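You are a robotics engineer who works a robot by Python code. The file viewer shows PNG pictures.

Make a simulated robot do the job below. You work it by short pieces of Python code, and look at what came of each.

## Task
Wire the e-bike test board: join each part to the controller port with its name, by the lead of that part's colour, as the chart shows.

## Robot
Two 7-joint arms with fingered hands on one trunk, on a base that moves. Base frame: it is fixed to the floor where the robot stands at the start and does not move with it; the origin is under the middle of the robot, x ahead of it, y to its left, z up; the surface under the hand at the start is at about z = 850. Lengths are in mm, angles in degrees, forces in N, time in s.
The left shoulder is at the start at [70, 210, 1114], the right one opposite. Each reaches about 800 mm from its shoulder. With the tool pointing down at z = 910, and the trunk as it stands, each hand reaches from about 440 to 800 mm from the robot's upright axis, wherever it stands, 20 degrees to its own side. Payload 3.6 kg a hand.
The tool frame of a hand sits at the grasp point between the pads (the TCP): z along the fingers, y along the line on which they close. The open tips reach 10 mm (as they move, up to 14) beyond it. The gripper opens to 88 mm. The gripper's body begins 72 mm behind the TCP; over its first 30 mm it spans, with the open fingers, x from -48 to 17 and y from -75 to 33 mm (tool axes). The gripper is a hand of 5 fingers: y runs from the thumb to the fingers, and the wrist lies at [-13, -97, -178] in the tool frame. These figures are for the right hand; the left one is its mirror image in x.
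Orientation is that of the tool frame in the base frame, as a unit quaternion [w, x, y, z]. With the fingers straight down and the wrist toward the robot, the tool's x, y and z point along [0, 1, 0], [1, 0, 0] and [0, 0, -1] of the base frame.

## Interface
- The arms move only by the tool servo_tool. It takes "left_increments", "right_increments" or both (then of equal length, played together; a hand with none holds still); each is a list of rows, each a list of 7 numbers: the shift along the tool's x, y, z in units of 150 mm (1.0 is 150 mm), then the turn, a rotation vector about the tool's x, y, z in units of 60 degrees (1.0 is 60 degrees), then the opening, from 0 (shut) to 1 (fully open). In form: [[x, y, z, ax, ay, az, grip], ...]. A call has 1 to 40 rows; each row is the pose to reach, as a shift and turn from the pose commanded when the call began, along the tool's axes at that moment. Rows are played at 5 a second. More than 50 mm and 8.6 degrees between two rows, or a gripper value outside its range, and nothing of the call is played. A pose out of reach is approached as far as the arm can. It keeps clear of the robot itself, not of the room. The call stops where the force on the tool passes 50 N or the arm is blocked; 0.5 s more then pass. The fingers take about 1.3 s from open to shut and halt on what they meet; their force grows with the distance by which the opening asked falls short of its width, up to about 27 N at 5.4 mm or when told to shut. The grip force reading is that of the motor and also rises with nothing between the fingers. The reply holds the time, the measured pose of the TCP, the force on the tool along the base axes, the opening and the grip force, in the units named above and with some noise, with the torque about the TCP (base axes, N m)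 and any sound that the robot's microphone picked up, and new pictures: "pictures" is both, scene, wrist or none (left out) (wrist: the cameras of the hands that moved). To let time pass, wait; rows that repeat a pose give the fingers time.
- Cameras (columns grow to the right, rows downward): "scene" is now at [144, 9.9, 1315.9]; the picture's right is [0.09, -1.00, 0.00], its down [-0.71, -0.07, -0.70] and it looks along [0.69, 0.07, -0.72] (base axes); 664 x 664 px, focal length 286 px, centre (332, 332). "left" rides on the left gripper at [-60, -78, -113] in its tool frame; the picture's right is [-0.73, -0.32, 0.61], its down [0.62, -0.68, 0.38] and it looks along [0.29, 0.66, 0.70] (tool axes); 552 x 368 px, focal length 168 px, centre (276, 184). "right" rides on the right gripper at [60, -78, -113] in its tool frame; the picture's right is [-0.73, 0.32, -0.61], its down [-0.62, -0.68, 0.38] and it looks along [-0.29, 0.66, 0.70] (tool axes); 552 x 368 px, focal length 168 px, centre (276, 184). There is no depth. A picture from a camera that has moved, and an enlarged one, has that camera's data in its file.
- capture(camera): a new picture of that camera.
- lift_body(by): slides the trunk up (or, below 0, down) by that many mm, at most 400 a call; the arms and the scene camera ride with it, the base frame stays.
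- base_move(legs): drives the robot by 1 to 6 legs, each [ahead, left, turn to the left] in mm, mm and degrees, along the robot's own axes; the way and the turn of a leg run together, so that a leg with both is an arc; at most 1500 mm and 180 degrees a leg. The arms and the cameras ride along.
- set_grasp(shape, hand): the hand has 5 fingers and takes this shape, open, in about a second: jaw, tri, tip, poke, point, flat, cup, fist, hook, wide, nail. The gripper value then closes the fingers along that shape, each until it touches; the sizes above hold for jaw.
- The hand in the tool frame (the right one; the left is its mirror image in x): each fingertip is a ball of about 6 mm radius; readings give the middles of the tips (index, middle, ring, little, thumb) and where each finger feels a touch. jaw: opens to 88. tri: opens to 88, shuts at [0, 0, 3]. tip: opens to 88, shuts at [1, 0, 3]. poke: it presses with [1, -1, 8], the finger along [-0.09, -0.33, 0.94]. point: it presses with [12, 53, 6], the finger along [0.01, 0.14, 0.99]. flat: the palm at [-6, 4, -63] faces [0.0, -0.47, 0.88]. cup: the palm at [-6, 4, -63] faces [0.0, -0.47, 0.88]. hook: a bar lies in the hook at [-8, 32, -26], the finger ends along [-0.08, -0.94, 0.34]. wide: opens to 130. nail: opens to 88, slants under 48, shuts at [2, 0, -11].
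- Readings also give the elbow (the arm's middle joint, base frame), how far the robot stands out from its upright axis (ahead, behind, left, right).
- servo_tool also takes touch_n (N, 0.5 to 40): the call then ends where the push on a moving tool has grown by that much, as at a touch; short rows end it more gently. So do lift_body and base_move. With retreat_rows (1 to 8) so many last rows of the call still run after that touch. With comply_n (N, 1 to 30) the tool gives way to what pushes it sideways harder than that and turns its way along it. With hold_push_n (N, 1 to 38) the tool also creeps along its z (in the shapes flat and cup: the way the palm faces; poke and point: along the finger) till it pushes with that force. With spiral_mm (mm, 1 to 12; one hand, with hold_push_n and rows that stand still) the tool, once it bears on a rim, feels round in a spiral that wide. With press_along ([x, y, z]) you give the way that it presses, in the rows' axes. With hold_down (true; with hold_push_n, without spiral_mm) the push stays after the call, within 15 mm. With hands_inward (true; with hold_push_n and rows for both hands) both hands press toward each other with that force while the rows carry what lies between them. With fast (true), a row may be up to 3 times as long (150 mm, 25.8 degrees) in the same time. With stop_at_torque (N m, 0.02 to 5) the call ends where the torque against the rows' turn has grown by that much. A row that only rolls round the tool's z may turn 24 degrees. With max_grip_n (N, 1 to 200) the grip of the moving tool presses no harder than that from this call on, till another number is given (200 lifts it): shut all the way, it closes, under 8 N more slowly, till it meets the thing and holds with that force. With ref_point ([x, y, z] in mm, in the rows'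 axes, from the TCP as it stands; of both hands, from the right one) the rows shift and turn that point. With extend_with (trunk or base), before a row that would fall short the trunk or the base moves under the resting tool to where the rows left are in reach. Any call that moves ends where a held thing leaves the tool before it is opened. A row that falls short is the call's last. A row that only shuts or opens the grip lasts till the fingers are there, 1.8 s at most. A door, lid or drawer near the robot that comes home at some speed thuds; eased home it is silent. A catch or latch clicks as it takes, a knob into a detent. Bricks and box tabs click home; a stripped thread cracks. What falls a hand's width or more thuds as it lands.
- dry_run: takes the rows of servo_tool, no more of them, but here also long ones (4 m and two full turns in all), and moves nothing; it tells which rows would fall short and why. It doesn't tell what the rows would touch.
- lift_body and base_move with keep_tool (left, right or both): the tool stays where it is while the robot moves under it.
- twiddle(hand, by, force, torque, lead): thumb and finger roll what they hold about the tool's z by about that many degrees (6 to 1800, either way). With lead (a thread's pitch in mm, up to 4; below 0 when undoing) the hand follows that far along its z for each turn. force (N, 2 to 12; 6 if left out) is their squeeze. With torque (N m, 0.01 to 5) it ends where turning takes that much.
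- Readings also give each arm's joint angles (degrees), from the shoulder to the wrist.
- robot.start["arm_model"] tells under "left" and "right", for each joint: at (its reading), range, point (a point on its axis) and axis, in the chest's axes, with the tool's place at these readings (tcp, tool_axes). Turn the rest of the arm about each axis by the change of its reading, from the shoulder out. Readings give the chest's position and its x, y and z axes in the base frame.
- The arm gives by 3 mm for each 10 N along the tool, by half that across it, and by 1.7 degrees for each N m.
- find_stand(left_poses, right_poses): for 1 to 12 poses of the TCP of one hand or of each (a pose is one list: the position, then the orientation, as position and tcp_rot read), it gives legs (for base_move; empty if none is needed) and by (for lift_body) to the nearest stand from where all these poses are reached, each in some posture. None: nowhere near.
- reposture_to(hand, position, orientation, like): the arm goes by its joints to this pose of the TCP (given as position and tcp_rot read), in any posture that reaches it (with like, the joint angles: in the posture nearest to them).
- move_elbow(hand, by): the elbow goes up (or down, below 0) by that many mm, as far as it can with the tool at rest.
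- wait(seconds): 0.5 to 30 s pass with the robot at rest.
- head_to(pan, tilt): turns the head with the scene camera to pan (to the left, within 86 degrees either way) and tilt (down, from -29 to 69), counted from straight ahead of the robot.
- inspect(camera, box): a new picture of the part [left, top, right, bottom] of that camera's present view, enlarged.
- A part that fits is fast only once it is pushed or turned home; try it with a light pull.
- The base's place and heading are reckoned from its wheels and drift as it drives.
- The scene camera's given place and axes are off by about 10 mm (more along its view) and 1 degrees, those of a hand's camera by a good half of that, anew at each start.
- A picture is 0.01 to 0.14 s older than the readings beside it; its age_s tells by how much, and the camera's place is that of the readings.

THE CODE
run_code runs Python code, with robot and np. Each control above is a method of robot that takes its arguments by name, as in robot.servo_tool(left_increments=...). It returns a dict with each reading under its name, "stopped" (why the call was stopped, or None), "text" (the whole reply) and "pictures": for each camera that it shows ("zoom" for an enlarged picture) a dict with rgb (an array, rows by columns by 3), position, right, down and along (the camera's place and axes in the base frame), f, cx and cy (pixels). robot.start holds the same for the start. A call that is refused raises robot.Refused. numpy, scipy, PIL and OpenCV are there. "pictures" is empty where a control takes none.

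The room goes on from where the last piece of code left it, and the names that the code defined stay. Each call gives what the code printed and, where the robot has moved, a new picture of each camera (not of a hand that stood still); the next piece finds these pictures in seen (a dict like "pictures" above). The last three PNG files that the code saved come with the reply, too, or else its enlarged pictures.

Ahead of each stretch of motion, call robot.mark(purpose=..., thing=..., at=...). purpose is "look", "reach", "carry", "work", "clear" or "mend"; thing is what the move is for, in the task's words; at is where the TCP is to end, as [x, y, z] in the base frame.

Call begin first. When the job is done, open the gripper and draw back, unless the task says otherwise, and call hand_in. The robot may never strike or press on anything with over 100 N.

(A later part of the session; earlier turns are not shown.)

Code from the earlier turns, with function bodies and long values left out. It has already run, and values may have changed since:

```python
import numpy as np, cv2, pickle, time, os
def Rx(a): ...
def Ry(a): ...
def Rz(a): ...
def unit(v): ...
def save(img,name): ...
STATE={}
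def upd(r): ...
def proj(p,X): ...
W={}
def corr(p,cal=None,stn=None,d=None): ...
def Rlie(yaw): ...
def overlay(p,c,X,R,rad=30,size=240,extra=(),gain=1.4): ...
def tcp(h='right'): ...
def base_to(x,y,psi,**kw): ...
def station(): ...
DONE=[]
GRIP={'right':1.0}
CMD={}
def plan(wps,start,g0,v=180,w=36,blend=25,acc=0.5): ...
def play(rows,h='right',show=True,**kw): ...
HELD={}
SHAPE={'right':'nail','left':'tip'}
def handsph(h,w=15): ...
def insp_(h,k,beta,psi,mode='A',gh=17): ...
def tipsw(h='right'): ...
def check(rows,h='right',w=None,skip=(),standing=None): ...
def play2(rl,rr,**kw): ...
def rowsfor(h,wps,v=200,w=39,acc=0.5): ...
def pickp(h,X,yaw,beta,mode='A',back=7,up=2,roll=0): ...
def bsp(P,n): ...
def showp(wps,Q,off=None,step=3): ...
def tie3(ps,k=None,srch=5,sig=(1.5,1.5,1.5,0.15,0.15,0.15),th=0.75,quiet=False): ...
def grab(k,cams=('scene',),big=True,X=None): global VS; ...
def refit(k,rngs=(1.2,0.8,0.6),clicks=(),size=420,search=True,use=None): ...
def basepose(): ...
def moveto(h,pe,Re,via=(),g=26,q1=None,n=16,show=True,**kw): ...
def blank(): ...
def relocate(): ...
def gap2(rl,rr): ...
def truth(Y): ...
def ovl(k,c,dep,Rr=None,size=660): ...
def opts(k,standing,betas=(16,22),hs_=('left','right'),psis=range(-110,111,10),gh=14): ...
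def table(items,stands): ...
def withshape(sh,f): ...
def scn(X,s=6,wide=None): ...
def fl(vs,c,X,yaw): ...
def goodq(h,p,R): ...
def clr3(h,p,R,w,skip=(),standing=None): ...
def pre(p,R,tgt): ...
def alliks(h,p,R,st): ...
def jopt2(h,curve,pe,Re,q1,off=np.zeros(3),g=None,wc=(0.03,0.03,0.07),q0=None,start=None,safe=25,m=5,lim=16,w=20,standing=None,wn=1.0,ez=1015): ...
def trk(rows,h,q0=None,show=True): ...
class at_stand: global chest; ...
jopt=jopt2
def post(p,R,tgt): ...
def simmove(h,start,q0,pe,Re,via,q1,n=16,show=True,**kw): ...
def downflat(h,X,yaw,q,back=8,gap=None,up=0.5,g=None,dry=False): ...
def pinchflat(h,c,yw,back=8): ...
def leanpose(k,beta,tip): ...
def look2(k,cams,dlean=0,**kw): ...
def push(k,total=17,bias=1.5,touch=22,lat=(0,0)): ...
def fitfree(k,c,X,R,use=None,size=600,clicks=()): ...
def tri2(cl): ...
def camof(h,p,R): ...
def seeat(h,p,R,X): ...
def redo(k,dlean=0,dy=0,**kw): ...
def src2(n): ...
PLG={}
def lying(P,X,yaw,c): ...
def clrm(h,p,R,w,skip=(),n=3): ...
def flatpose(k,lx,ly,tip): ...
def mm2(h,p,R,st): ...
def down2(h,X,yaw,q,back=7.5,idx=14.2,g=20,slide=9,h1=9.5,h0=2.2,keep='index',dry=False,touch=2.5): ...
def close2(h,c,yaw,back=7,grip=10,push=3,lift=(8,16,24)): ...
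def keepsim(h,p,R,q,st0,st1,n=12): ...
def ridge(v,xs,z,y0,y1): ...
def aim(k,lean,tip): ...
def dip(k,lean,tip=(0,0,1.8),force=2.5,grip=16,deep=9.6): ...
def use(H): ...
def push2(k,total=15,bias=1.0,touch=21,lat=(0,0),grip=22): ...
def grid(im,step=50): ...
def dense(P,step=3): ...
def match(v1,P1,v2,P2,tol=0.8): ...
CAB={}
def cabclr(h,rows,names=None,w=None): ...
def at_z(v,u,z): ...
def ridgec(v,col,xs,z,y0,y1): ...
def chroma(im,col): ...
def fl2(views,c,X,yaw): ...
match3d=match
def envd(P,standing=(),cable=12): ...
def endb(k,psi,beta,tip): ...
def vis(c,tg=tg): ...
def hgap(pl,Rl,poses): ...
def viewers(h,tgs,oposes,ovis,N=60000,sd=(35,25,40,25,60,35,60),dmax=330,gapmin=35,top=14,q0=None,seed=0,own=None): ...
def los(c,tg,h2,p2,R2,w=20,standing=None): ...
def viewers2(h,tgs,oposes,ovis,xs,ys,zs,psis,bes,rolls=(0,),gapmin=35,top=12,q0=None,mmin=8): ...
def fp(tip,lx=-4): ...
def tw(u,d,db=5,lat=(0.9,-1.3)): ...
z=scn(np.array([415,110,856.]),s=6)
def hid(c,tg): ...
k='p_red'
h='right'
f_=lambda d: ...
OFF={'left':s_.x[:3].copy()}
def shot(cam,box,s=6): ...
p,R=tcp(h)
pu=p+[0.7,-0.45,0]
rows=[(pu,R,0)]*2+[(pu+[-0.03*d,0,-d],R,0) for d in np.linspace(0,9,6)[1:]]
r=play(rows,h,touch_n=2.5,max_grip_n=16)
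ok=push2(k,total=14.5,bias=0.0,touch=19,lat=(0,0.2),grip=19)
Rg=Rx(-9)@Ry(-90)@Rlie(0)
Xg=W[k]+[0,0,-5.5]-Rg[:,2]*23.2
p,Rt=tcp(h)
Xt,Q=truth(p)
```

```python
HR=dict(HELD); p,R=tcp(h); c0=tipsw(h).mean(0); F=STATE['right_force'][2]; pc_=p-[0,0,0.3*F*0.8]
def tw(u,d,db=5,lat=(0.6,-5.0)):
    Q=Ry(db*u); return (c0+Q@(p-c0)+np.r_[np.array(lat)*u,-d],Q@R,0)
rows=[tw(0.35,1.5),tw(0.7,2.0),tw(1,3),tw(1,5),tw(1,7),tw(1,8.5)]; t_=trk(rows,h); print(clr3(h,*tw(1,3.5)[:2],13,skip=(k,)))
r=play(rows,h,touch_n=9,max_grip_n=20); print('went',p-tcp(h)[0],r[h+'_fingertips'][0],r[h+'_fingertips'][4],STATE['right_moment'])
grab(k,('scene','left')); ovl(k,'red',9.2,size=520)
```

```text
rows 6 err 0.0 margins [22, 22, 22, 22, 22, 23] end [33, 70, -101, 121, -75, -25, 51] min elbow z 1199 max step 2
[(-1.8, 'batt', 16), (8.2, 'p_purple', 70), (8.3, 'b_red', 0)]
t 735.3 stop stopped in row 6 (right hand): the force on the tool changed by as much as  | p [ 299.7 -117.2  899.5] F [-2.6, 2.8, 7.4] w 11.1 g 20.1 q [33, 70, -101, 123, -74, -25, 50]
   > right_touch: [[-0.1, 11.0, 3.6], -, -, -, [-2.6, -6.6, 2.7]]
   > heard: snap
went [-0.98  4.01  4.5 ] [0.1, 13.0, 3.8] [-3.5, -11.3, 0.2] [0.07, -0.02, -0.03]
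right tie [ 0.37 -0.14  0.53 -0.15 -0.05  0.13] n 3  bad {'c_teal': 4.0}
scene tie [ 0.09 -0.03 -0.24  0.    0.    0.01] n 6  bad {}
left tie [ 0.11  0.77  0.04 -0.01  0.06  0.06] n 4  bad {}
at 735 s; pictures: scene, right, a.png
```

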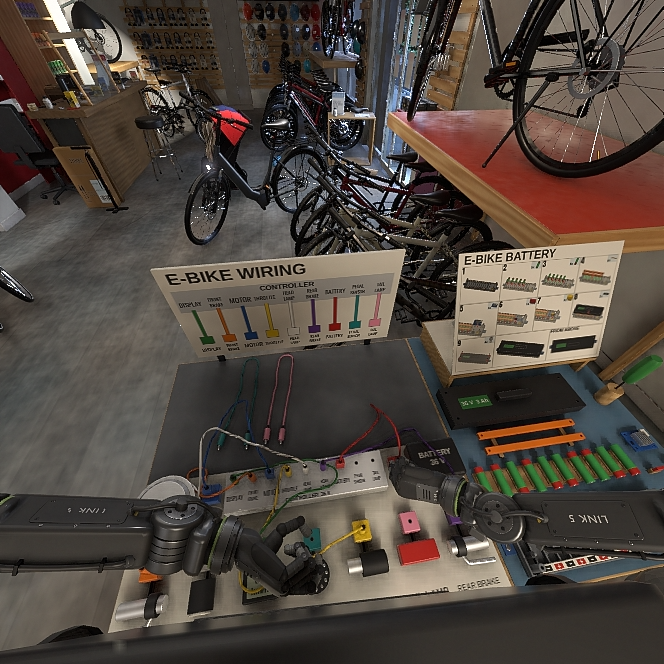

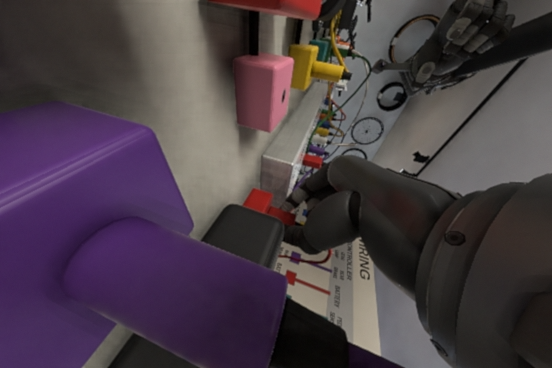

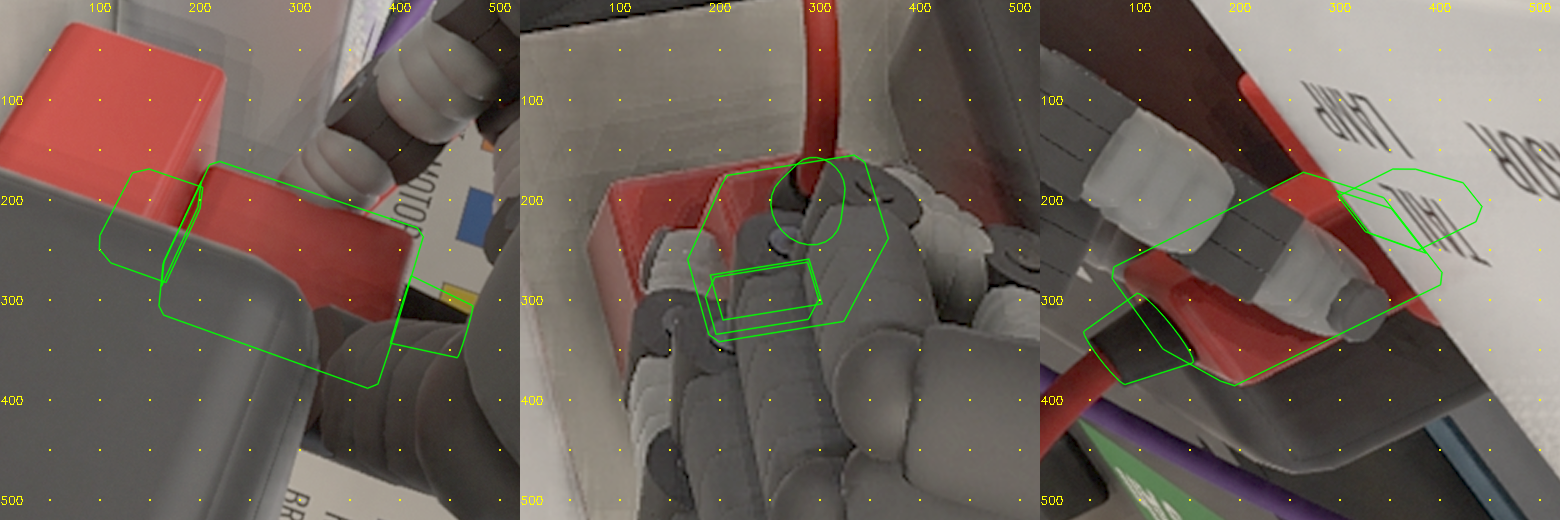

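```python
DONE.append('p_red'); PLG.pop(('red',0),None)
def f():
    opts('c_teal',DONE,betas=(22,28),psis=range(-40,101,10),gh=13)
    opts('c_pink',DONE+['c_teal'],betas=(22,28),psis=range(-40,101,10),gh=13)
    print('pink first'); opts('c_pink',DONE,betas=(22,28),psis=range(-40,101,10),gh=13); opts('c_teal',DONE+['c_pink'],betas=(22,28),psis=range(-40,101,10),gh=13)
    opts('p_teal',DONE,betas=(18,24),psis=range(-60,71,10),gh=13)
    opts('p_pink',DONE,betas=(18,24),psis=range(-60,71,10),gh=13)
withshape('nail',f); blank()
```

```text
c_teal left 22 -30:-11c_red -20:-11c_red -10:-11c_red 0:-8c_red 10:-3c_red 20:-10throttl 50:-4tail 60:-4b_pink 70:-4b_pink 80:0b_pink 90:7 100:-11batt
c_teal left 28 -40:-9c_red -30:-10c_red -20:-11c_red -10:-10c_red 0:-8c_red 10:-4c_red 20:0c_red 30:0throttl 40:0throttl 50:7 60:7 70:7 80:7 90:7 100:-6batt
c_teal right 22 -20:-10c_red -10:-11c_red 0:-9c_red 10:-5c_red 20:0c_red 30:-4batt 70:-5batt 80:7 90:7 100:7
c_teal right 28 -40:-9c_red -30:-6c_red -20:-9c_red -10:-11c_red 0:-9c_red 10:-5c_red 20:0c_red 30:-1batt 40:-7batt 50:-7batt 60:-7batt 70:-2batt 80:7 90:7 100:7
c_pink left 22 -30:-9c_teal -20:-11c_teal 0:-8c_teal 10:-6p_yello 20:-10throttl 40:-7p_red 50:-7p_red 60:-3p_red 70:-4p_red 80:-4p_red 90:-2p_red 100:-11batt
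c_pink left 28 -40:-6c_teal -30:-9c_teal -20:-11c_teal -10:-11c_teal 0:-8c_teal 10:-4p_red 20:-4p_red 30:-6p_red 40:-6p_red 50:-6p_red 60:-1p_red 70:1p_red 80:1p_red 90:1p_red 100:-6batt
c_pink right 22 -30:-6tail -20:-10c_teal -10:-11c_teal 0:-7c_teal 10:-3c_teal 20:-2p_red 30:-7p_red 70:-5batt 80:-4p_red 90:-3p_red 100:-5p_red
c_pink right 28 -40:-9c_teal -30:-5c_teal -20:-10c_teal -10:-11c_teal 0:-7c_teal 10:-3c_teal 20:-2p_red 30:-6p_red 40:-7batt 50:-7batt 60:-7batt 70:-2batt 80:1p_red 90:1p_red 100:-2p_red
pink first
c_pink left 22 -30:-2ctrl -20:3 -10:2p_red 0:-3p_red 10:-6p_yello 20:-10throttl 40:-7p_red 50:-7p_red 60:-3p_red 70:-4p_red 80:-4p_red 90:-2p_red 100:-11batt
c_pink left 28 -40:-2ctrl -30:3 -20:6 -10:2p_red 0:-2p_red 10:-4p_red 20:-4p_red 30:-6p_red 40:-6p_red 50:-6p_red 60:-1p_red 70:1p_red 80:1p_red 90:1p_red 100:-6batt
c_pink right 22 -30:-6tail -20:-5tail -10:-3b_pink 0:0p_red 10:-2p_red 20:-2p_red 30:-7p_red 70:-5batt 80:-4p_red 90:-3p_red 100:-5p_red
c_pink right 28 -40:0throttl -30:6 -20:3 -10:0p_red 0:0p_red 10:-1p_red 20:-2p_red 30:-6p_red 40:-7batt 50:-7batt 60:-7batt 70:-2batt 80:1p_red 90:1p_red 100:-2p_red
c_teal left 22 -30:-11c_red -20:-11c_red -10:-11c_red 0:-8c_red 10:-11c_pink 20:-10throttl 50:-8c_pink 60:-4b_pink 70:-4b_pink 80:-6c_pink 90:-7c_pink 100:-11batt
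c_teal left 28 -40:-9c_red -30:-10c_red -20:-11c_red -10:-10c_red 0:-8c_red 10:-11c_pink 20:-9c_pink 30:-5c_pink 40:-9c_pink 50:-7c_pink 60:-4c_pink 70:-3c_pink 80:-5c_pink 90:-6c_pink 100:-6batt
c_teal right 22 -20:-10c_red -10:-11c_red 0:-9c_red 10:-11c_pink 20:-11c_pink 30:-9c_pink 70:-5batt 80:-6c_pink 90:-7c_pink 100:-6c_pink
c_teal right 28 -40:-9c_red -30:-6c_red -20:-9c_red -10:-11c_red 0:-9c_red 10:-11c_pink 20:-11c_pink 30:-9c_pink 40:-7batt 50:-7batt 60:-7batt 70:-2batt 80:-5c_pink 90:-6c_pink 100:-5c_pink
p_teal left 18 -50:-8p_white -40:0board -30:-8display -20:0board -10:0board 0:0board 10:0board 20:4 30:6 40:6 50:3board 60:0board 70:0board
p_teal left 24 -60:-1p_green -50:3 -40:4 -30:-3display -20:3 -10:7 0:7 10:7 20:7 30:7 40:7 50:7 60:7 70:7
p_teal right 18 -60:0board -50:3board -40:6 -30:6 -20:4 -10:0board 0:0board 10:0board 20:0board 40:-8throttl 50:0board 60:-8p_yello
p_teal right 24 -60:7 -50:7 -40:7 -30:7 -20:7 -10:7 0:7 10:7 20:6 40:-8tail 50:0tail 60:-1p_yello 70:-4p_yello
p_pink left 18 -60:-8p_yello -50:0board -40:-4throttl -20:0board -10:0board 0:0board 10:0board 20:4 30:7 40:6 50:3 60:0board 70:0board
p_pink left 24 -60:-1p_yello -50:3 -40:-2throttl -30:-11throttl -20:6 -10:7 0:7 10:7 20:7 30:7 40:7 50:6 60:6 70:6
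p_pink right 18 -60:0board -50:3 -40:6 -30:6 -20:4 -10:0board 0:0board 10:0board 50:-1rbrake 60:-8p_purpl
p_pink right 24 -60:6 -50:6 -40:7 -30:7 -20:7 -10:7 0:7 10:3 50:-1rbrake 60:-1p_purpl 70:-4p_purpl
at 735 s; pictures: a.png
```

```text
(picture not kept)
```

```python
def f():
    for kk,sd in (('c_teal',DONE),('c_pink',DONE+['c_teal'])):
        for hh,psis in (('right',(15,20,25,30,35,80,90)),('left',(20,30,40,50,60,70))):
            for be in (28,34):
                o=[]
                for psi in psis:
                    p,R=insp_(hh,kk,be,psi,gh=13); S=handsph(hh,13); P=p+S[:,:3]@R.T; D=envd(P,sd,cable=0)
                    c=sorted((round(float((d-S[:,3]).min())),n) for n,d in D.items() if n not in (kk,'ctrl'))[:2]; o.append('%d:%s'%(psi,','.join('%d%s'%x for x in c)))
                print(kk,hh,be,' '.join(o))
withshape('nail',f)
print(CAB['blue'].round(0).tolist()); print(CAB['white'].round(0).tolist())
z=scn(np.array([440,190,860.]),s=3.2); ZS=z; save(grid(z['rgb']),'a')
```

```text
c_teal right 28 15:-3c_red,13b_pink 20:0c_red,20batt 25:2c_red,9batt 30:-1batt,4c_red 35:-7batt,6c_red 80:20c_red,21batt 90:21p_red,22c_red
c_teal right 34 15:-3c_red,25b_pink 20:0c_red,24batt 25:2c_red,16batt 30:4c_red,9batt 35:6batt,6c_red 80:20c_red,26batt 90:22c_red,28p_red
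c_teal left 28 20:0throttle,1c_red 30:0throttle,5c_red 40:0throttle,9c_red 50:7tail,9throttle 60:9b_pink,11tail 70:9b_pink,18c_red
c_teal left 34 20:1c_red,13throttle 30:5c_red,11p_yellow 40:9c_red,13throttle 50:13c_red,18throttle 60:16c_red,22b_pink 70:18c_red,22b_pink
c_pink right 28 15:1c_teal,1p_red 20:0p_red,3c_teal 25:1p_red,5c_teal 30:-1batt,1p_red 35:-7batt,2p_red 80:13p_red,20batt 90:11p_red,26c_teal
c_pink right 34 15:1c_teal,2p_red 20:2p_red,3c_teal 25:3p_red,5c_teal 30:4p_red,7c_teal 35:5p_red,6batt 80:19p_red,24c_teal 90:14p_red,26c_teal
c_pink left 28 20:-3p_red,0throttle 30:0p_red,0throttle 40:2p_red,7tail 50:5p_red,7tail 60:8p_red,10b_pink 70:11p_red,18rbrake
c_pink left 34 20:-1p_red,3c_teal 30:2p_red,9c_teal 40:5p_red,13c_teal 50:8p_red,17c_teal 60:12p_red,20c_teal 70:16p_red,22c_teal
Traceback (most recent call last):
  File "code482", line 12, in <module>
    print(CAB['blue'].round(0).tolist()); print(CAB['white'].round(0).tolist())
          ^^^^^^^^^^^^^^^^^
AttributeError: 'list' object has no attribute 'round'. Did you mean: 'count'?
at 735 s; pictures: none, as the robot has not moved
```

```python
for n in CAB: CAB[n]=np.array(CAB[n],float)
print(CAB['blue'].round(0).tolist()); print(CAB['white'].round(0).tolist())
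z=scn(np.array([440,190,860.]),s=3.2); ZS=z; im=grid(z['rgb'])
for n in ('blue','white'):
    for x in CAB[n]: u=proj(z,x); cv2.circle(im,tuple(int(a) for a in u),2,(255,0,0),-1)
save(im,'a')
```

```text
[[316.0, 154.0, 935.0], [322.0, 156.0, 952.0], [335.0, 160.0, 957.0], [365.0, 175.0, 958.0], [395.0, 186.0, 953.0], [425.0, 195.0, 940.0], [455.0, 202.0, 925.0], [485.0, 205.0, 909.0], [502.0, 220.0, 895.0], [499.0, 238.0, 890.0], [485.0, 246.0, 899.0], [470.0, 250.0, 908.0], [440.0, 257.0, 925.0], [410.0, 260.0, 940.0], [380.0, 268.0, 949.0], [350.0, 273.0, 951.0], [322.0, 277.0, 945.0], [305.0, 285.0, 920.0]]
[[198.0, 272.0, 920.0], [208.0, 272.0, 944.0], [233.0, 270.0, 967.0], [269.0, 268.0, 981.0], [310.0, 268.0, 985.0], [356.0, 276.0, 982.0], [386.0, 278.0, 976.0], [400.0, 263.0, 974.0], [388.0, 237.0, 978.0], [372.0, 208.0, 982.0], [353.0, 176.0, 986.0], [341.0, 151.0, 987.0], [328.0, 122.0, 982.0], [321.0, 98.0, 967.0], [315.0, 81.0, 935.0]]
scene tie [ 1.36 -0.1  -0.17  0.01  0.11  0.01] n 19  bad {}
at 735 s; pictures: a.png
```

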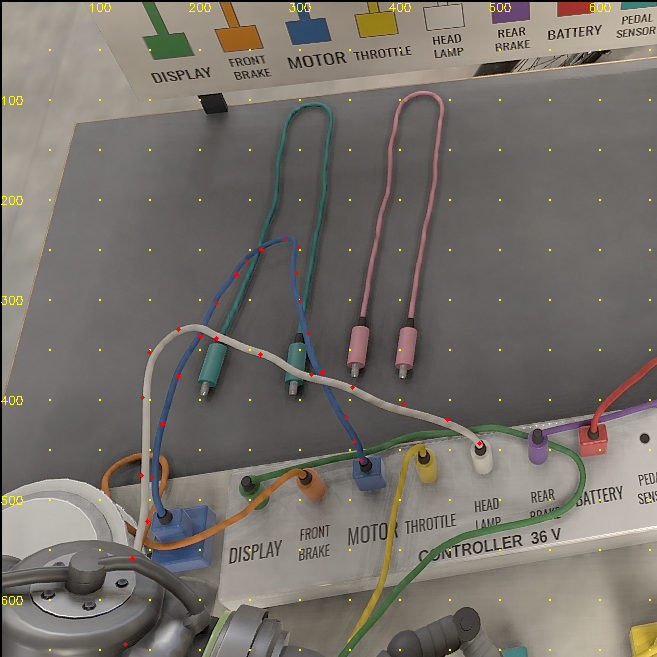

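```python
def f():
    global ITEMS
    P_=lambda hh,kk,be,up=2:[pickp(hh,*PLG[kk],be,back=8,up=up)]
    ITEMS=[('R t1 24','right',P_('right',('teal',1),24)),('R t1 30','right',P_('right',('teal',1),30)),('L t0 24','left',P_('left',('teal',0),24)),('R p1 30','right',P_('right',('pink',1),30)),('L p0 24','left',P_('left',('pink',0),24)),
      ('Rct28','right',[insp_('right','c_teal',32,28,gh=14)]),('Rct80','right',[insp_('right','c_teal',26,80,gh=14)]),('Lpt','left',[insp_('left','p_teal',24,a,gh=14) for a in (0,20)]),('Rcp28','right',[insp_('right','c_pink',32,28,gh=14)]),('Lpp','left',[insp_('left','p_pink',24,a,gh=14) for a in (0,25)])]
    table(ITEMS,[(-18,73,-4,1313),(-15,74,0,1313),(-15,74,5,1313),(-15,74,10,1313),(-15,74,20,1313),(-15,74,0,1250),(-15,74,5,1250),(-15,74,10,1250),(-15,74,0,1200),(-15,74,10,1200),(-12,30,0,1313),(-12,0,0,1313),(-60,0,0,1313),(-60,-60,0,1313),(-60,74,0,1313)])
withshape('nail',f); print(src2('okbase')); blank()
```

```text
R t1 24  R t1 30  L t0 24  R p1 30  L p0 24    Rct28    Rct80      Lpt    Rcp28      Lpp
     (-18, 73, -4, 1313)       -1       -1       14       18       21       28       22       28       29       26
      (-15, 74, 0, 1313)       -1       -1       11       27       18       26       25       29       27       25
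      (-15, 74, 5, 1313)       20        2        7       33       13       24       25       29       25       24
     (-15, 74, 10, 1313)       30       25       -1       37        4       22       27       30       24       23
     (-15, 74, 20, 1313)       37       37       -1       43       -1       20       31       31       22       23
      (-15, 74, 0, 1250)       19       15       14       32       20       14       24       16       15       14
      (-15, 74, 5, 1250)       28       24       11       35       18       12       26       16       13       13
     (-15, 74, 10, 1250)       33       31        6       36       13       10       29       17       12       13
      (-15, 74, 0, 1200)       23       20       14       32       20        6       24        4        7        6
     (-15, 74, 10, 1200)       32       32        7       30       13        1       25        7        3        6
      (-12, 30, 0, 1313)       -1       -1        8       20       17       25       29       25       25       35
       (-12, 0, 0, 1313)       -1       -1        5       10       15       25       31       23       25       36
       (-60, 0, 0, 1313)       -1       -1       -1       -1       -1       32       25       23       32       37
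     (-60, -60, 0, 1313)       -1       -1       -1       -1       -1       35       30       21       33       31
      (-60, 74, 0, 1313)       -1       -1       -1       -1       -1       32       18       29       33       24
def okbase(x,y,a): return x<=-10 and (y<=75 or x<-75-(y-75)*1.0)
at 735 s; pictures: a.png
```

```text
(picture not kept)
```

```python
ZS=scn(np.array([350,-30,900.]),s=3.6)
zl=shot('left',[300,200,552,368],4); zl['good']=tie3([zl],None,sig=(1.5,1.5,1.5,.15,.15,.15)); ZL=corr(zl)
zr=shot('right',[240,60,400,330],4); ZR=corr(zr)
save(grid(ZS['rgb']),'a'); save(grid(ZL['rgb']),'b'); save(grid(ZR['rgb']),'c')
```

```text
scene tie [ 0.1  -0.04 -0.23  0.    0.    0.01] n 10  bad {}
left tie [ 0.2   0.73 -0.03  0.01  0.03  0.04] n 2  bad {}
at 735 s; pictures: a.png, b.png, c.png
```

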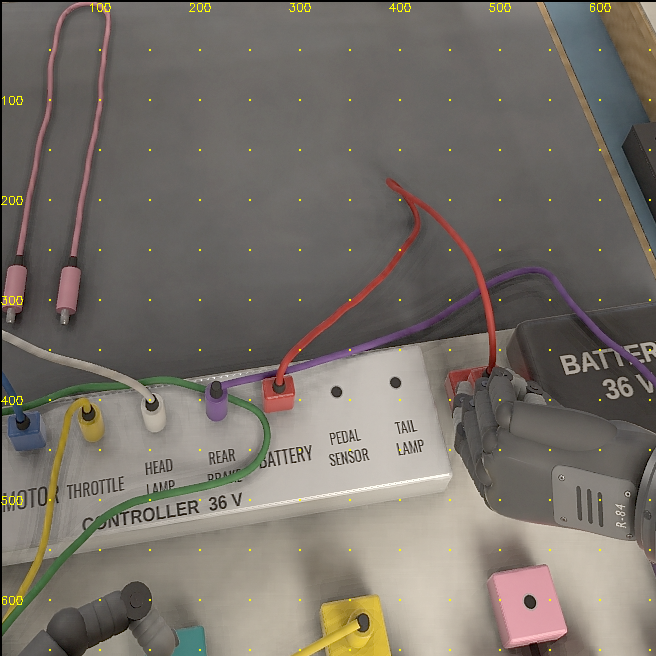

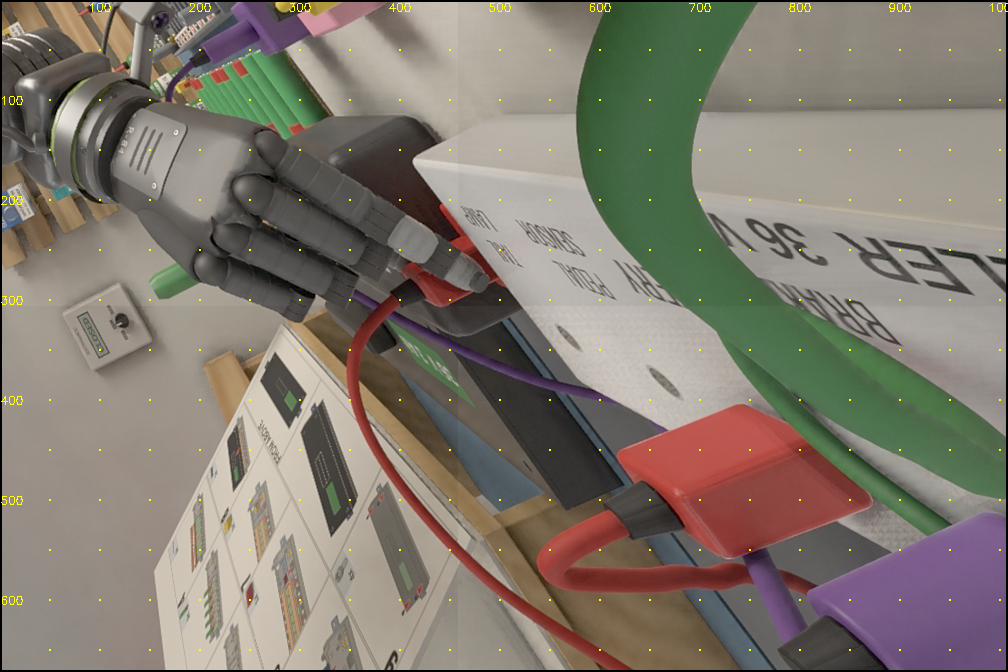

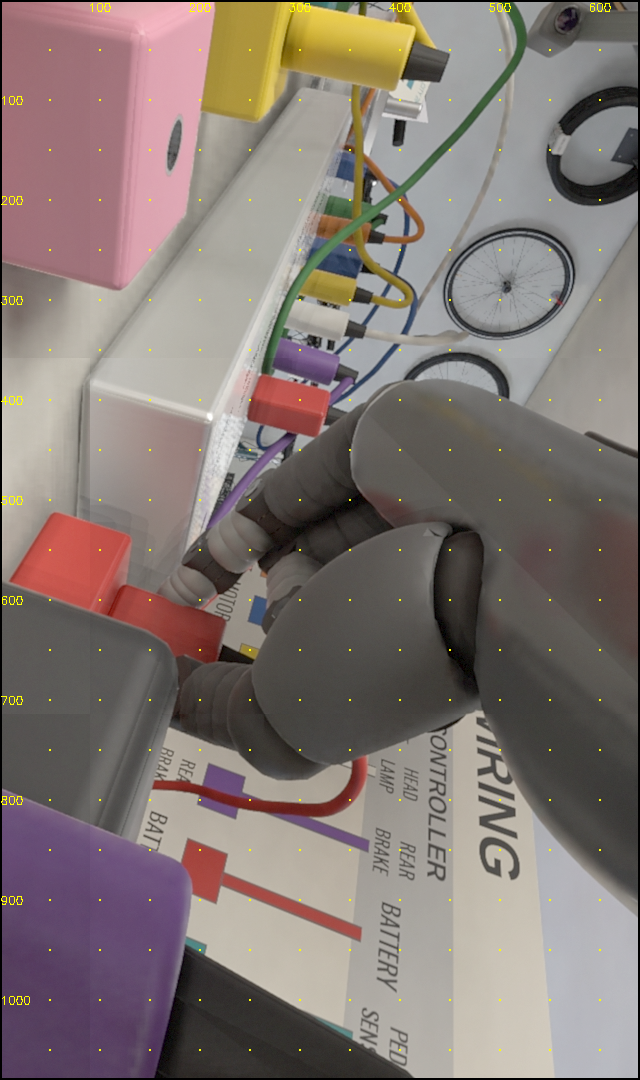

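```python
P1=[(290,352),(320,322),(360,292),(395,262),(418,222)]; L1=[(615,520),(560,548),(548,570),(580,580),(680,578),(750,575),(810,588),(900,640)]
P2=[(410,197),(445,222),(475,265),(490,320),(492,360)]; L2=[(395,300),(362,335),(353,385),(372,450),(425,525),(500,590),(570,635),(625,668),(700,710)]
for P_,L_ in ((P1,L1),(P2,L2)):
    for u,m in zip(P_,match3d(ZS,np.array(P_,float),ZL,np.array(L_,float),1.8)): print(u,m,at_z(ZS,np.array(u,float),852).round(0))
print(at_z(ZS,np.array([390,182.]),860))
Pg=[(235,401),(258,414),(267,435),(260,460),(235,477),(180,490),(120,508),(70,550),(20,608)]
Rg=[(268,375),(272,340),(290,295),(320,255),(370,215),(430,160),(480,105),(515,60),(522,25)]
for u,m in zip(Pg,match3d(ZS,np.array(Pg,float),ZR,np.array(Rg,float),2.5)): print(u,m,at_z(ZS,np.array(u,float),898).round(0))
blank()
```

```text
(290, 352) [[336, -2, 915]] [358.  -8. 852.]
(320, 322) [[356, -25, 900]] [374. -31. 852.]
(360, 292) [[374, -55, 893]] [390. -62. 852.]
(395, 262) [[395, -85, 881]] [407. -91. 852.]
(418, 222) [[430, -112, 860]] [ 434. -114.  852.]
(410, 197) [[419, -96, 921]] [ 453. -114.  852.]
(445, 222) [[387, -107, 946]] [ 431. -133.  852.]
(475, 265) [[353, -114, 957]] [ 397. -145.  852.]
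(490, 320) [[323, -114, 951]] [ 358. -144.  852.]
(492, 360) [[308, -114, 931]] [ 333. -137.  852.]
[ 463.24 -100.36  860.  ]
(235, 401) [[318, 34, 898]] [318.  34. 898.]
(258, 414) [[309, 22, 899]] [309.  22. 898.]
(267, 435) [[297, 18, 897]] [297.  18. 898.]
(260, 460) [[284, 24, 898]] [285.  24. 898.]
(235, 477) [[277, 40, 902]] [278.  40. 898.]
(180, 490) [[273, 71, 911]] [276.  71. 898.]
(120, 508) [[266, 103, 924]] [272. 105. 898.]
(70, 550) [[247, 128, 940]] [256. 133. 898.]
(20, 608) [[223, 150, 955]] [233. 159. 898.]
at 735 s; pictures: a.png
```

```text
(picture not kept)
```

```python
CAB['red']=np.array([[315,9,930],[320,6,940],[327,3,930],[336,-2,915],[356,-25,900],[374,-55,893],[395,-85,881],[430,-112,860],[455,-105,865],[445,-97,895],[419,-96,921],[387,-107,946],[353,-114,957],[323,-114,951],[308,-114,931],[305,-115,918.]])
CAB['green']=np.array([[327,70,898],[325,48,898],[318,34,898],[309,22,899],[297,18,898],[284,24,898],[277,40,902],[273,71,911],[266,103,924],[247,128,940],[223,150,955],[207,170,948],[198,177,920.]])
def f():
    it=[('L %d %d %d'%(y,yw,be),'left',[pickp('left',[x,y,856],yw,be,back=8,up=2)]) for x,y,yw,be in ((428,277,-7,22),(428,277,-7,26),(428,287,-15,22),(425,295,-25,22),(428,265,-15,22),(428,277,5,22))]
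    it+=[('R %d %d'%(y,be),'right',[pickp('right',[419,y,856],yw,be,back=8,up=u)]) for y,yw,be,u in ((216,-3.5,24,2),(216,-3.5,28,2),(150,-3.5,26,60),(140,12,26,45))]
    table(it,[(-15,74,-4,1313),(-15,74,0,1313),(-15,74,6,1313),(-15,74,-4,1260),(-15,74,0,1260),(-15,74,3,1260),(-15,74,0,1230),(-15,74,-4,1200)])
    print(alliks('left',*pickp('left',[428,277,856],-7,22,back=8,up=2),(-15,74,0,1260))[:4]); print(ARM['left'].lo,ARM['left'].hi)
withshape('nail',f); blank()
```

```text
L 277 -7 22 L 277 -7 26 L 287 -15 22 L 295 -25 22 L 265 -15 22 L 277 5 22 R 216 24 R 216 28 R 150 26 R 140 26
     (-15, 74, -4, 1313)       16       12       12        8       14       25       -1       -1       23        6
      (-15, 74, 0, 1313)       15        9       10        4       11       22       -1       -1       28       16
      (-15, 74, 6, 1313)        9        1        2       -1        4       18       22       18       33       23
     (-15, 74, -4, 1260)       17       14       14        8       15       23       10        3       26       14
      (-15, 74, 0, 1260)       17       11       10        7       12       23       18       15       32       18
      (-15, 74, 3, 1260)       14       10       10        4       11       21       24       21       32       21
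      (-15, 74, 0, 1230)       16       12       11        7       12       23       21       19       32       18
     (-15, 74, -4, 1200)       16       11       11        7       13       21       16       14       27       16
[(17, [81, 34, -129, 63, -27, 64, 88], 1199), (16, [78, 35, -124, 63, 148, -65, -89], 1191), (16, [78, 35, -124, 63, -32, 65, 91], 1191), (14, [76, 36, -118, 63, 143, -67, -87], 1182)]
[ -66.  -23. -147.    2. -164.  -81. -172.] [170. 147. 147. 144. 164.  81. 172.]
at 735 s; pictures: a.png
```

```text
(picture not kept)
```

```python
b_=basepose(); print(b_); TG=(b_[0],b_[1],0.5,-60)
h='right'; p,R=tcp(h); f=unit(R[:,2]*[1,1,0]); p0=p+[0,0.5,2.5]
W1=[(p+[-3,2,22],R,22,70),(p+[-14,6,50],R,26,120),(p+[-16,28,78],Ry(8)@R,34,150)]
r1=plan(W1,(p,R),22/88,200,39,acc=0.4); t_=trk(r1,h); check(r1,h); cabclr(h,r1,['red','purple']); q2=t_[-1][0]; ps,Rs=W1[-1][:2]
SHAPE['right']='nail'; print(clr3(h,ps,Rs,88)); cabclr(h,[(ps,Rs,1.0)],['red','purple'])
PR=pickp(h,[424,150,856],-3.5,26,back=8,up=62); pe,Re=pre(*PR,TG); print(pe); q1=goodq(h,pe,Re)
wr,Q=jopt(h,bsp([ps,np.array([330,-30,1010.]),np.array([420,90,1010.]),pe],18),pe,Re,q1,g=list(np.linspace(80,21,18)),q0=q2,start=(ps,Rs)); showp(wr,Q,np.zeros(3),3)
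r2=plan(wr,(ps,Rs),1.0,220,39,acc=0.4); t_=trk(r2,h,q0=q2); cabclr(h,r2); print(min(clr3(h,a,b,max(13,g*88))[0] for a,b,g in r2))
PL=pickp('left',[432,335,856],-7,23,back=8,up=80); pl_,Rl_=pre(*PL,TG); print(pl_); ql=goodq('left',pl_,Rl_)
wl=moveto('left',pl_,Rl_,via=[[260,170,1070],[390,290,1070]],g=21,q1=ql,n=18); rl=rowsfor('left',wl,v=220,acc=0.4); t_=trk(rl,'left'); check(rl,'left'); cabclr('left',rl); gap2(rl,r2)
SHAPE['right']='tip'; blank()
```

```text
(np.float64(-17.52368713655413), np.float64(73.16397470420611), np.float64(-3.789534387757149))
rows 6 err 0.0 margins [21, 18, 14, 8, 4, 2] end [48, 76, -107, 142, -27, -26, 14] min elbow z 1205 max step 18
rows 6 clear [(-1.3, 'batt', 15, 0), (1.2, 'p_red', 0, 1)] | dry: every row is in reach 
cables [(10.3, 'purple', 'row', 0, 'sph', 67, [224.0, -201.0, 943.0]), (11.8, 'red', 'row', 1, 'sph', 0, [306.0, -115.0, 921.0])]
[(51.4, 'p_red', 13), (61.3, 'c_red', 0), (69.0, 'batt', 13)]
cables [(41.7, 'red', 'row', 0, 'sph', 13, [321.0, -114.0, 948.0]), (47.3, 'purple', 'row', 0, 'sph', 17, [278.0, -190.0, 942.0])]
[433.6  117.58 966.7 ]
goal q 31 [80, 10, -112, 66, -39, 50, 132] [79, 10, -111, 66, -41, 50, 133]
   [312. -57. 988.] z [ 0.6  0.3 -0.7] [49, 73, -98, 132, -25, -1, 30]
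   [335. -27. 999.] z [ 0.4  0.5 -0.8] [58, 65, -99, 121, -19, 17, 42]
   [ 365.    9. 1000.] z [ 0.1  0.5 -0.8] [72, 51, -108, 109, -19, 26, 62]
   [391.  48. 999.] z [-0.1  0.4 -0.9] [83, 36, -117, 97, -16, 32, 82]
   [417.  85. 990.] z [-0.3  0.2 -0.9] [89, 19, -125, 83, -13, 37, 100]
   [434. 118. 967.] z [-0.4  0.1 -0.9] [89, 3, -132, 66, -11, 44, 117]
rows 15 err 0.0 margins [3, 6, 10, 14, 19, 25, 31, 33, 29, 25, 22, 19, 16, 14, 14] end [90, 3, -133, 66, -9, 44, 116] min elbow z 1233 max step 10
cables [(18.5, 'red', 'row', 2, 'sph', 13, [323.0, -114.0, 951.0]), (50.0, 'purple', 'row', 0, 'sph', 17, [281.0, -189.0, 941.0]), (54.9, 'blue', 'row', 14, 'sph', 4, [414.0, 192.0, 945.0]), (75.5, 'white', 'row', 7, 'sph', 0, [321.0, 97.0, 966.0]), (89.7, 'green', 'row', 0, 'sph', 0, [298.0, 18.0, 898.0]), (95.6, 'yellow', 'row', 0, 'sph', 7, [197.0, -9.0, 919.0])]
(44.2, 'p_red', 13)
[455.46 298.09 984.55]
goal q 8 [94, 40, -136, 68, -24, 73, 88] [89, 44, -125, 68, -33, 75, 93]
   [ 236.  135. 1036.] z [ 0.3 -0.9 -0.4] [65, 72, -118, 128, -8, 39, -18]
   [ 290.  195. 1051.] z [ 0.2 -0.7 -0.6] [82, 79, -120, 123, -16, 47, 21]
   [ 357.  248. 1047.] z [ 0.  -0.5 -0.9] [94, 73, -123, 110, -26, 56, 58]
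   [ 427.  290. 1014.] z [-0.2 -0.1 -1. ] [97, 54, -129, 85, -29, 67, 81]
rows 17 err 0.0 margins [12, 14, 16, 16, 17, 19, 22, 25, 27, 25, 22, 19, 16, 13, 10, 7, 6] end [90, 43, -127, 68, -32, 75, 92] min elbow z 1203 max step 13
rows 17 clear [(53.2, 'p_white', 69, 1), (59.6, 'chart', 68, 16), (80.5, 'axle', 69, 3)] | dry: every row is in reach 
cables [(1.9, 'white', 'row', 2, 'sph', 69, [248.0, 269.0, 973.0]), (45.5, 'green', 'row', 0, 'sph', 69, [207.0, 170.0, 947.0]), (63.1, 'blue', 'row', 16, 'sph', 4, [420.0, 259.0, 935.0]), (79.4, 'yellow', 'row', 0, 'sph', 69, [210.0, 179.0, 893.0]), (128.8, 'purple', 'row', 1, 'sph', 17, [316.0, 45.0, 932.0]), (148.1, 'red', 'row', 0, 'sph', 17, [317.0, 8.0, 933.0])]
hands gap 87
at 735 s; pictures: scene, a.png
```

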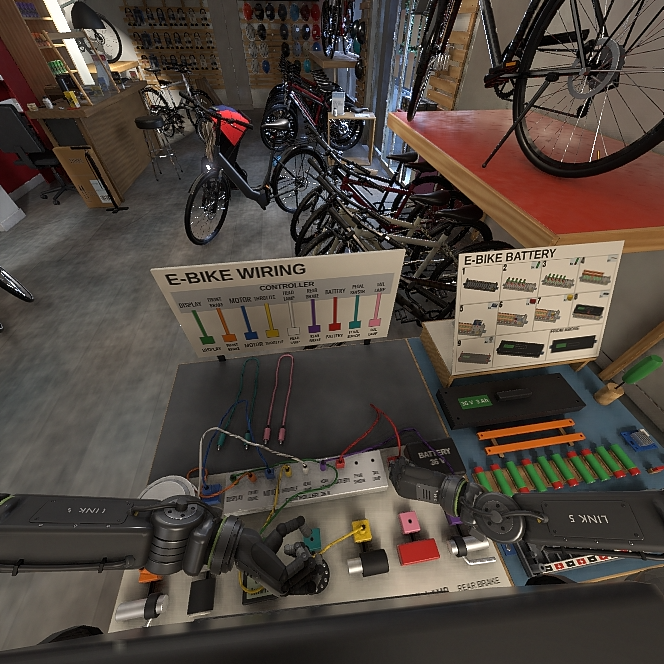

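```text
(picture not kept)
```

```python
h='right'
W1=[(p+[-3,2,22],R,22,70),(p+[-11,10,46],Rz(5)@R,26,120),(p+[-2,45,68],Rz(14)@Ry(10)@R,34,150)]
r1=plan(W1,(p,R),22/88,200,39,acc=0.4); t_=trk(r1,h); check(r1,h); cabclr(h,r1,['red','purple']); q2=t_[-1][0]; ps,Rs=W1[-1][:2]
SHAPE['right']='nail'; print(clr3(h,ps,Rs,88)); cabclr(h,[(ps,Rs,1.0)],['red','purple'])
wr,Q=jopt(h,bsp([ps,np.array([340,-10,1000.]),np.array([420,90,1005.]),pe],18),pe,Re,q1,g=list(np.linspace(80,21,18)),q0=q2,start=(ps,Rs))
r2=plan(wr,(ps,Rs),1.0,220,39,acc=0.4); t_=trk(r2,h,q0=q2); cabclr(h,r2); print(min(clr3(h,a,b,max(13,g*88))[0] for a,b,g in r2))
PL=pickp('left',[428,330,856],-2,17,back=8,up=75); pl_,Rl_=pre(*PL,TG); print(pl_); ql=goodq('left',pl_,Rl_)
wl=moveto('left',pl_,Rl_,via=[[245,140,1085],[390,290,1080]],g=21,q1=ql,n=18,wc=(0.02,0.02,0.12)); rl=rowsfor('left',wl,v=220,acc=0.4); t_=trk(rl,'left'); check(rl,'left'); cabclr('left',rl); gap2(rl,r2); gap2([(*tcp('left'),0)],r1)
cabclr('left',[(*PL,0.25)]); SHAPE['right']='tip'; blank()
```

```text
rows 7 err 0.0 margins [21, 19, 16, 12, 10, 9, 9] end [72, 70, -125, 135, -16, -11, 7] min elbow z 1204 max step 22
rows 7 clear [(-1.9, 'batt', 15, 0), (1.0, 'p_red', 0, 1)] | dry: every row is in reach 
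cables [(9.6, 'purple', 'row', 0, 'sph', 67, [224.0, -201.0, 943.0]), (9.7, 'red', 'row', 2, 'sph', 13, [306.0, -115.0, 921.0])]
[(35.2, 'p_red', 13), (44.8, 'c_red', 0), (62.8, 'batt', 13)]
cables [(10.1, 'red', 'row', 0, 'sph', 13, [323.0, -114.0, 951.0]), (54.0, 'purple', 'row', 0, 'sph', 69, [224.0, -201.0, 943.0])]
rows 16 err 0.0 margins [10, 13, 17, 21, 26, 32, 38, 36, 32, 29, 25, 22, 19, 16, 14, 14] end [90, 3, -133, 66, -10, 44, 116] min elbow z 1218 max step 9
cables [(6.4, 'red', 'row', 0, 'sph', 13, [323.0, -114.0, 951.0]), (49.0, 'purple', 'row', 1, 'sph', 69, [228.0, -201.0, 944.0]), (54.9, 'blue', 'row', 15, 'sph', 4, [414.0, 192.0, 945.0]), (71.2, 'green', 'row', 0, 'sph', 0, [298.0, 18.0, 898.0]), (72.1, 'white', 'row', 7, 'sph', 0, [321.0, 97.0, 966.0]), (90.0, 'yellow', 'row', 0, 'sph', 7, [197.0, -9.0, 919.0])]
(35.3, 'p_red', 13)
[452.5  293.73 979.36]
goal q 17 [92, 48, -127, 77, -34, 64, 94] [87, 51, -118, 77, -40, 66, 98]
   [ 245.  135. 1046.] z [ 0.3 -0.9 -0.4] [68, 72, -118, 128, -8, 40, -15]
   [ 292.  194. 1061.] z [ 0.2 -0.7 -0.6] [83, 80, -121, 125, -16, 46, 21]
   [ 358.  248. 1052.] z [ 0.1 -0.5 -0.9] [94, 76, -123, 113, -27, 52, 58]
   [ 427.  288. 1013.] z [-0.1 -0.1 -1. ] [97, 59, -128, 91, -31, 59, 83]
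rows 17 err 0.0 margins [12, 14, 15, 16, 16, 18, 20, 22, 26, 27, 27, 25, 23, 21, 19, 18, 17] end [91, 49, -125, 77, -35, 64, 95] min elbow z 1204 max step 12
rows 17 clear [(57.7, 'p_green', 69, 0), (61.4, 'p_white', 69, 1), (85.5, 'axle', 69, 3)] | dry: every row is in reach 
cables [(5.5, 'white', 'row', 2, 'sph', 69, [259.0, 269.0, 977.0]), (46.1, 'green', 'row', 0, 'sph', 69, [207.0, 170.0, 947.0]), (57.5, 'blue', 'row', 16, 'sph', 4, [420.0, 259.0, 935.0]), (80.7, 'yellow', 'row', 0, 'sph', 69, [214.0, 177.0, 893.0]), (127.2, 'purple', 'row', 1, 'sph', 17, [316.0, 45.0, 932.0]), (147.1, 'red', 'row', 0, 'sph', 17, [317.0, 8.0, 933.0])]
hands gap 82
hands gap 131
cables [(27.0, 'blue', 'row', 0, 'sph', 8, [424.0, 259.0, 933.0]), (40.9, 'white', 'row', 0, 'sph', 9, [399.0, 264.0, 974.0]), (196.1, 'yellow', 'row', 0, 'sph', 8, [309.0, 127.0, 945.0]), (239.2, 'green', 'row', 0, 'sph', 8, [247.0, 127.0, 940.0]), (262.0, 'purple', 'row', 0, 'sph', 8, [316.0, 45.0, 932.0]), (295.1, 'red', 'row', 0, 'sph', 8, [315.0, 9.0, 930.0])]
at 735 s; pictures: scene, a.png
```

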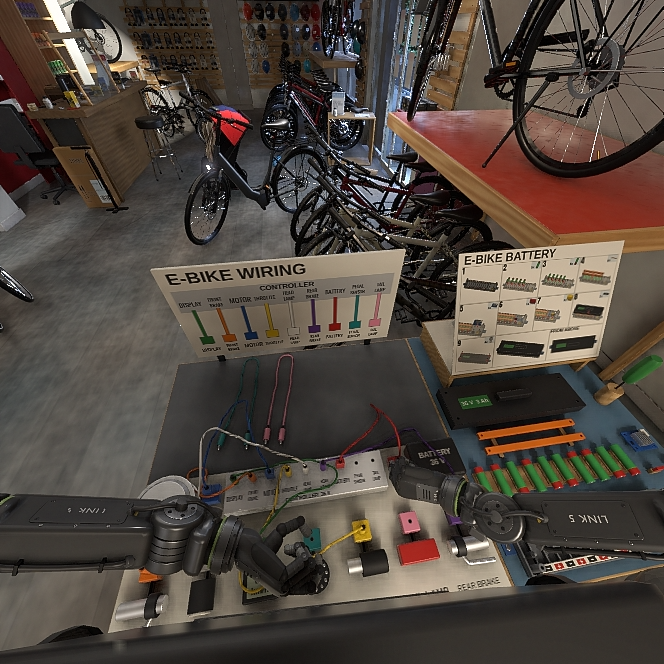

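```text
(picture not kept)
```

```python
h='right'; robot.mark(purpose='clear',thing='red plug at the BATTERY',at=[float(x) for x in ps])
play([(p+[0,0.8,2.2],R,0.12),(p+[0,1.2,3],R,21/88)],h,max_grip_n=200)
W1[0]=(W1[0][0],W1[0][1],21,70); r=play(rowsfor(h,W1,v=200,acc=0.4),h)
robot.mark(purpose='reach',thing='teal plugs (one for each hand)',at=[float(x) for x in pickp(h,*PLG[('teal',1)],26,back=8,up=2)[0]])
upd(robot.set_grasp(shape='nail',hand='right')); SHAPE[h]='nail'; GRIP[h]=1.0
wl2=[(a+[0,0,dz],b,g) for (a,b,g),dz in zip(wl,[8,13,14,13,11,8,5,2]+[0]*10)]
rl=rowsfor('left',wl2,v=220,acc=0.4); t_=trk(rl,'left'); r2=rowsfor(h,wr,v=220,acc=0.4); t2=trk(r2,h); cabclr('left',rl,['white'])
assert min(x[2] for x in t_+t2)>4
r=play2(rl,r2); OFF.clear()
```

```text
t 736.8 stop  | p [ 301.4 -117.4  901.2] F [0.1, 3.5, 3.3] w 23.2 g 0.1 q [34, 71, -101, 123, -73, -24, 48]
   > right_touch: [-, -, -, -, [1.5, -25.0, -8.0]]
t 738.9 stop  | p [296.  -73.3 968. ] F [-0.1, -0.9, -0.3] w 33.5 g 0.1 q [71, 71, -125, 136, -17, -11, 7]
rows 17 err 0.0 margins [11, 12, 13, 14, 15, 17, 19, 22, 26, 27, 27, 25, 23, 21, 19, 18, 17] end [91, 50, -125, 78, -35, 64, 95] min elbow z 1206 max step 12
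rows 16 err 0.0 margins [10, 13, 17, 21, 26, 32, 37, 37, 33, 29, 26, 23, 20, 17, 15, 15] end [90, 3, -132, 66, -10, 44, 117] min elbow z 1216 max step 9
cables [(16.4, 'white', 'row', 2, 'sph', 69, [263.0, 268.0, 979.0])]
t 744.6 stop  | p [452.9 296.4 978.6] F [0.0, -0.5, -1.1] w 21.6 g 0.1 q [94, 50, -128, 80, -34, 63, 95]
t 744.6 stop  | p [435.5 117.5 967. ] F [0.9, 0.9, 0.1] w 21.1 g 0.1 q [90, 5, -130, 68, -14, 44, 120]
at 745 s; pictures: scene, right, left
```

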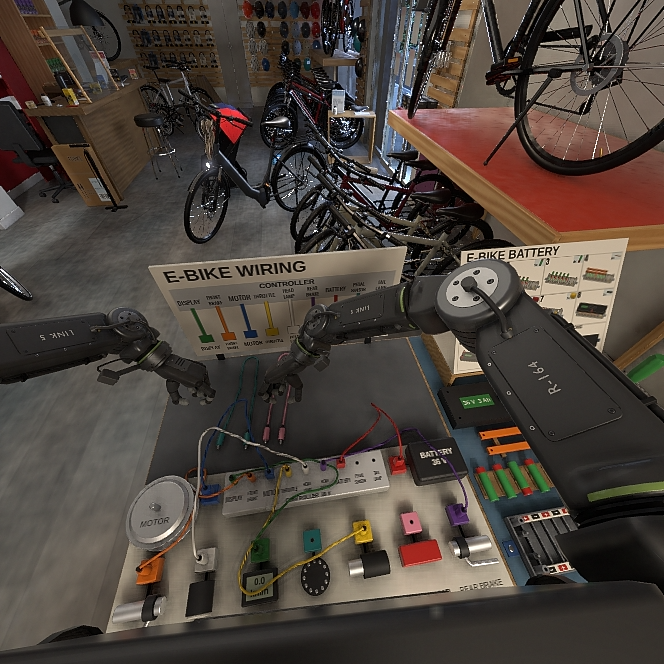

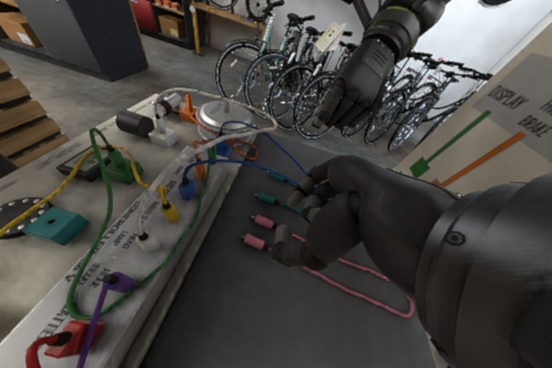

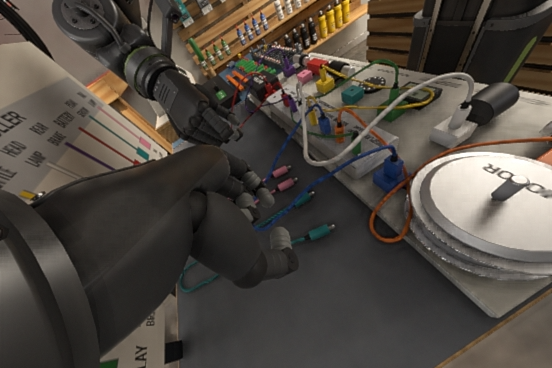

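```python
b_=basepose(); r=base_to(b_[0],b_[1],0.5); CMD.clear()
r=upd(robot.lift_body(by=-60)); print(r['stopped']); v=relocate(); print(station(),tcp('left')[0],tcp('right')[0])
z=scn(np.array([425,240,856.]),s=6)
for kk in (('teal',0),('teal',1),('pink',0)):
    PLG[kk]=fl([z],kk[0],*PLG[kk]); print(kk,PLG[kk])
save(np.hstack([overlay(z,kk[0],PLG[kk][0],Rlie(PLG[kk][1]),size=400,rad=40) for kk in (('teal',0),('teal',1),('pink',0))]),'b')
```

```text
base [-17.8, 72.2, 0.7] None
None
located [-0.41 -0.73 -0.31] n 11 res 0.02 0.05 d [ 0.12 -0.06 -0.24  0.    0.01  0.  ]
(np.float64(-12.887924581775184), np.float64(72.98275011967746), np.float64(0.3856478952171558), np.float64(1247.0999999999997)) [434.63 329.83 917.1 ] [430.74 149.95 905.8 ]
scene tie [ 0.01 -0.01 -0.03 -0.    0.   -0.01] n 5  bad {}
('teal', 0) (array([428.17, 277.43, 856.02]), np.float64(-11.258453742865065))
('teal', 1) (array([419.14, 215.6 , 855.97]), np.float64(-3.6509651186832097))
('pink', 0) (array([425.33, 169.36, 855.9 ]), np.float64(-7.6568566066396215))
at 747 s; pictures: scene, right, left, a.png, b.png
```

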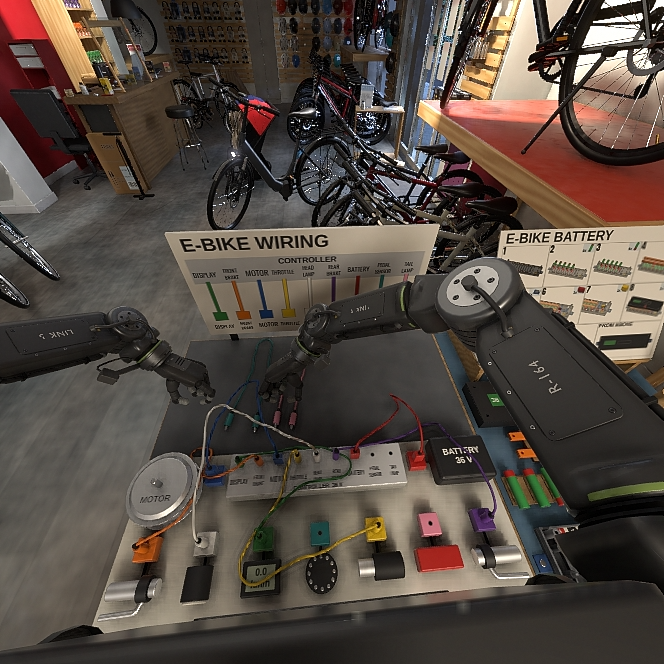

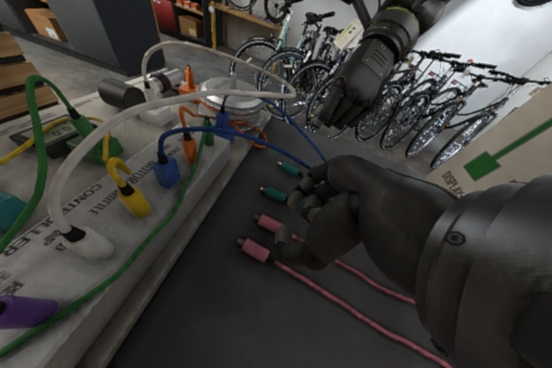

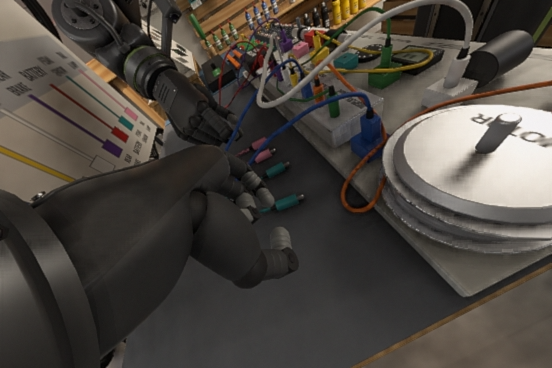

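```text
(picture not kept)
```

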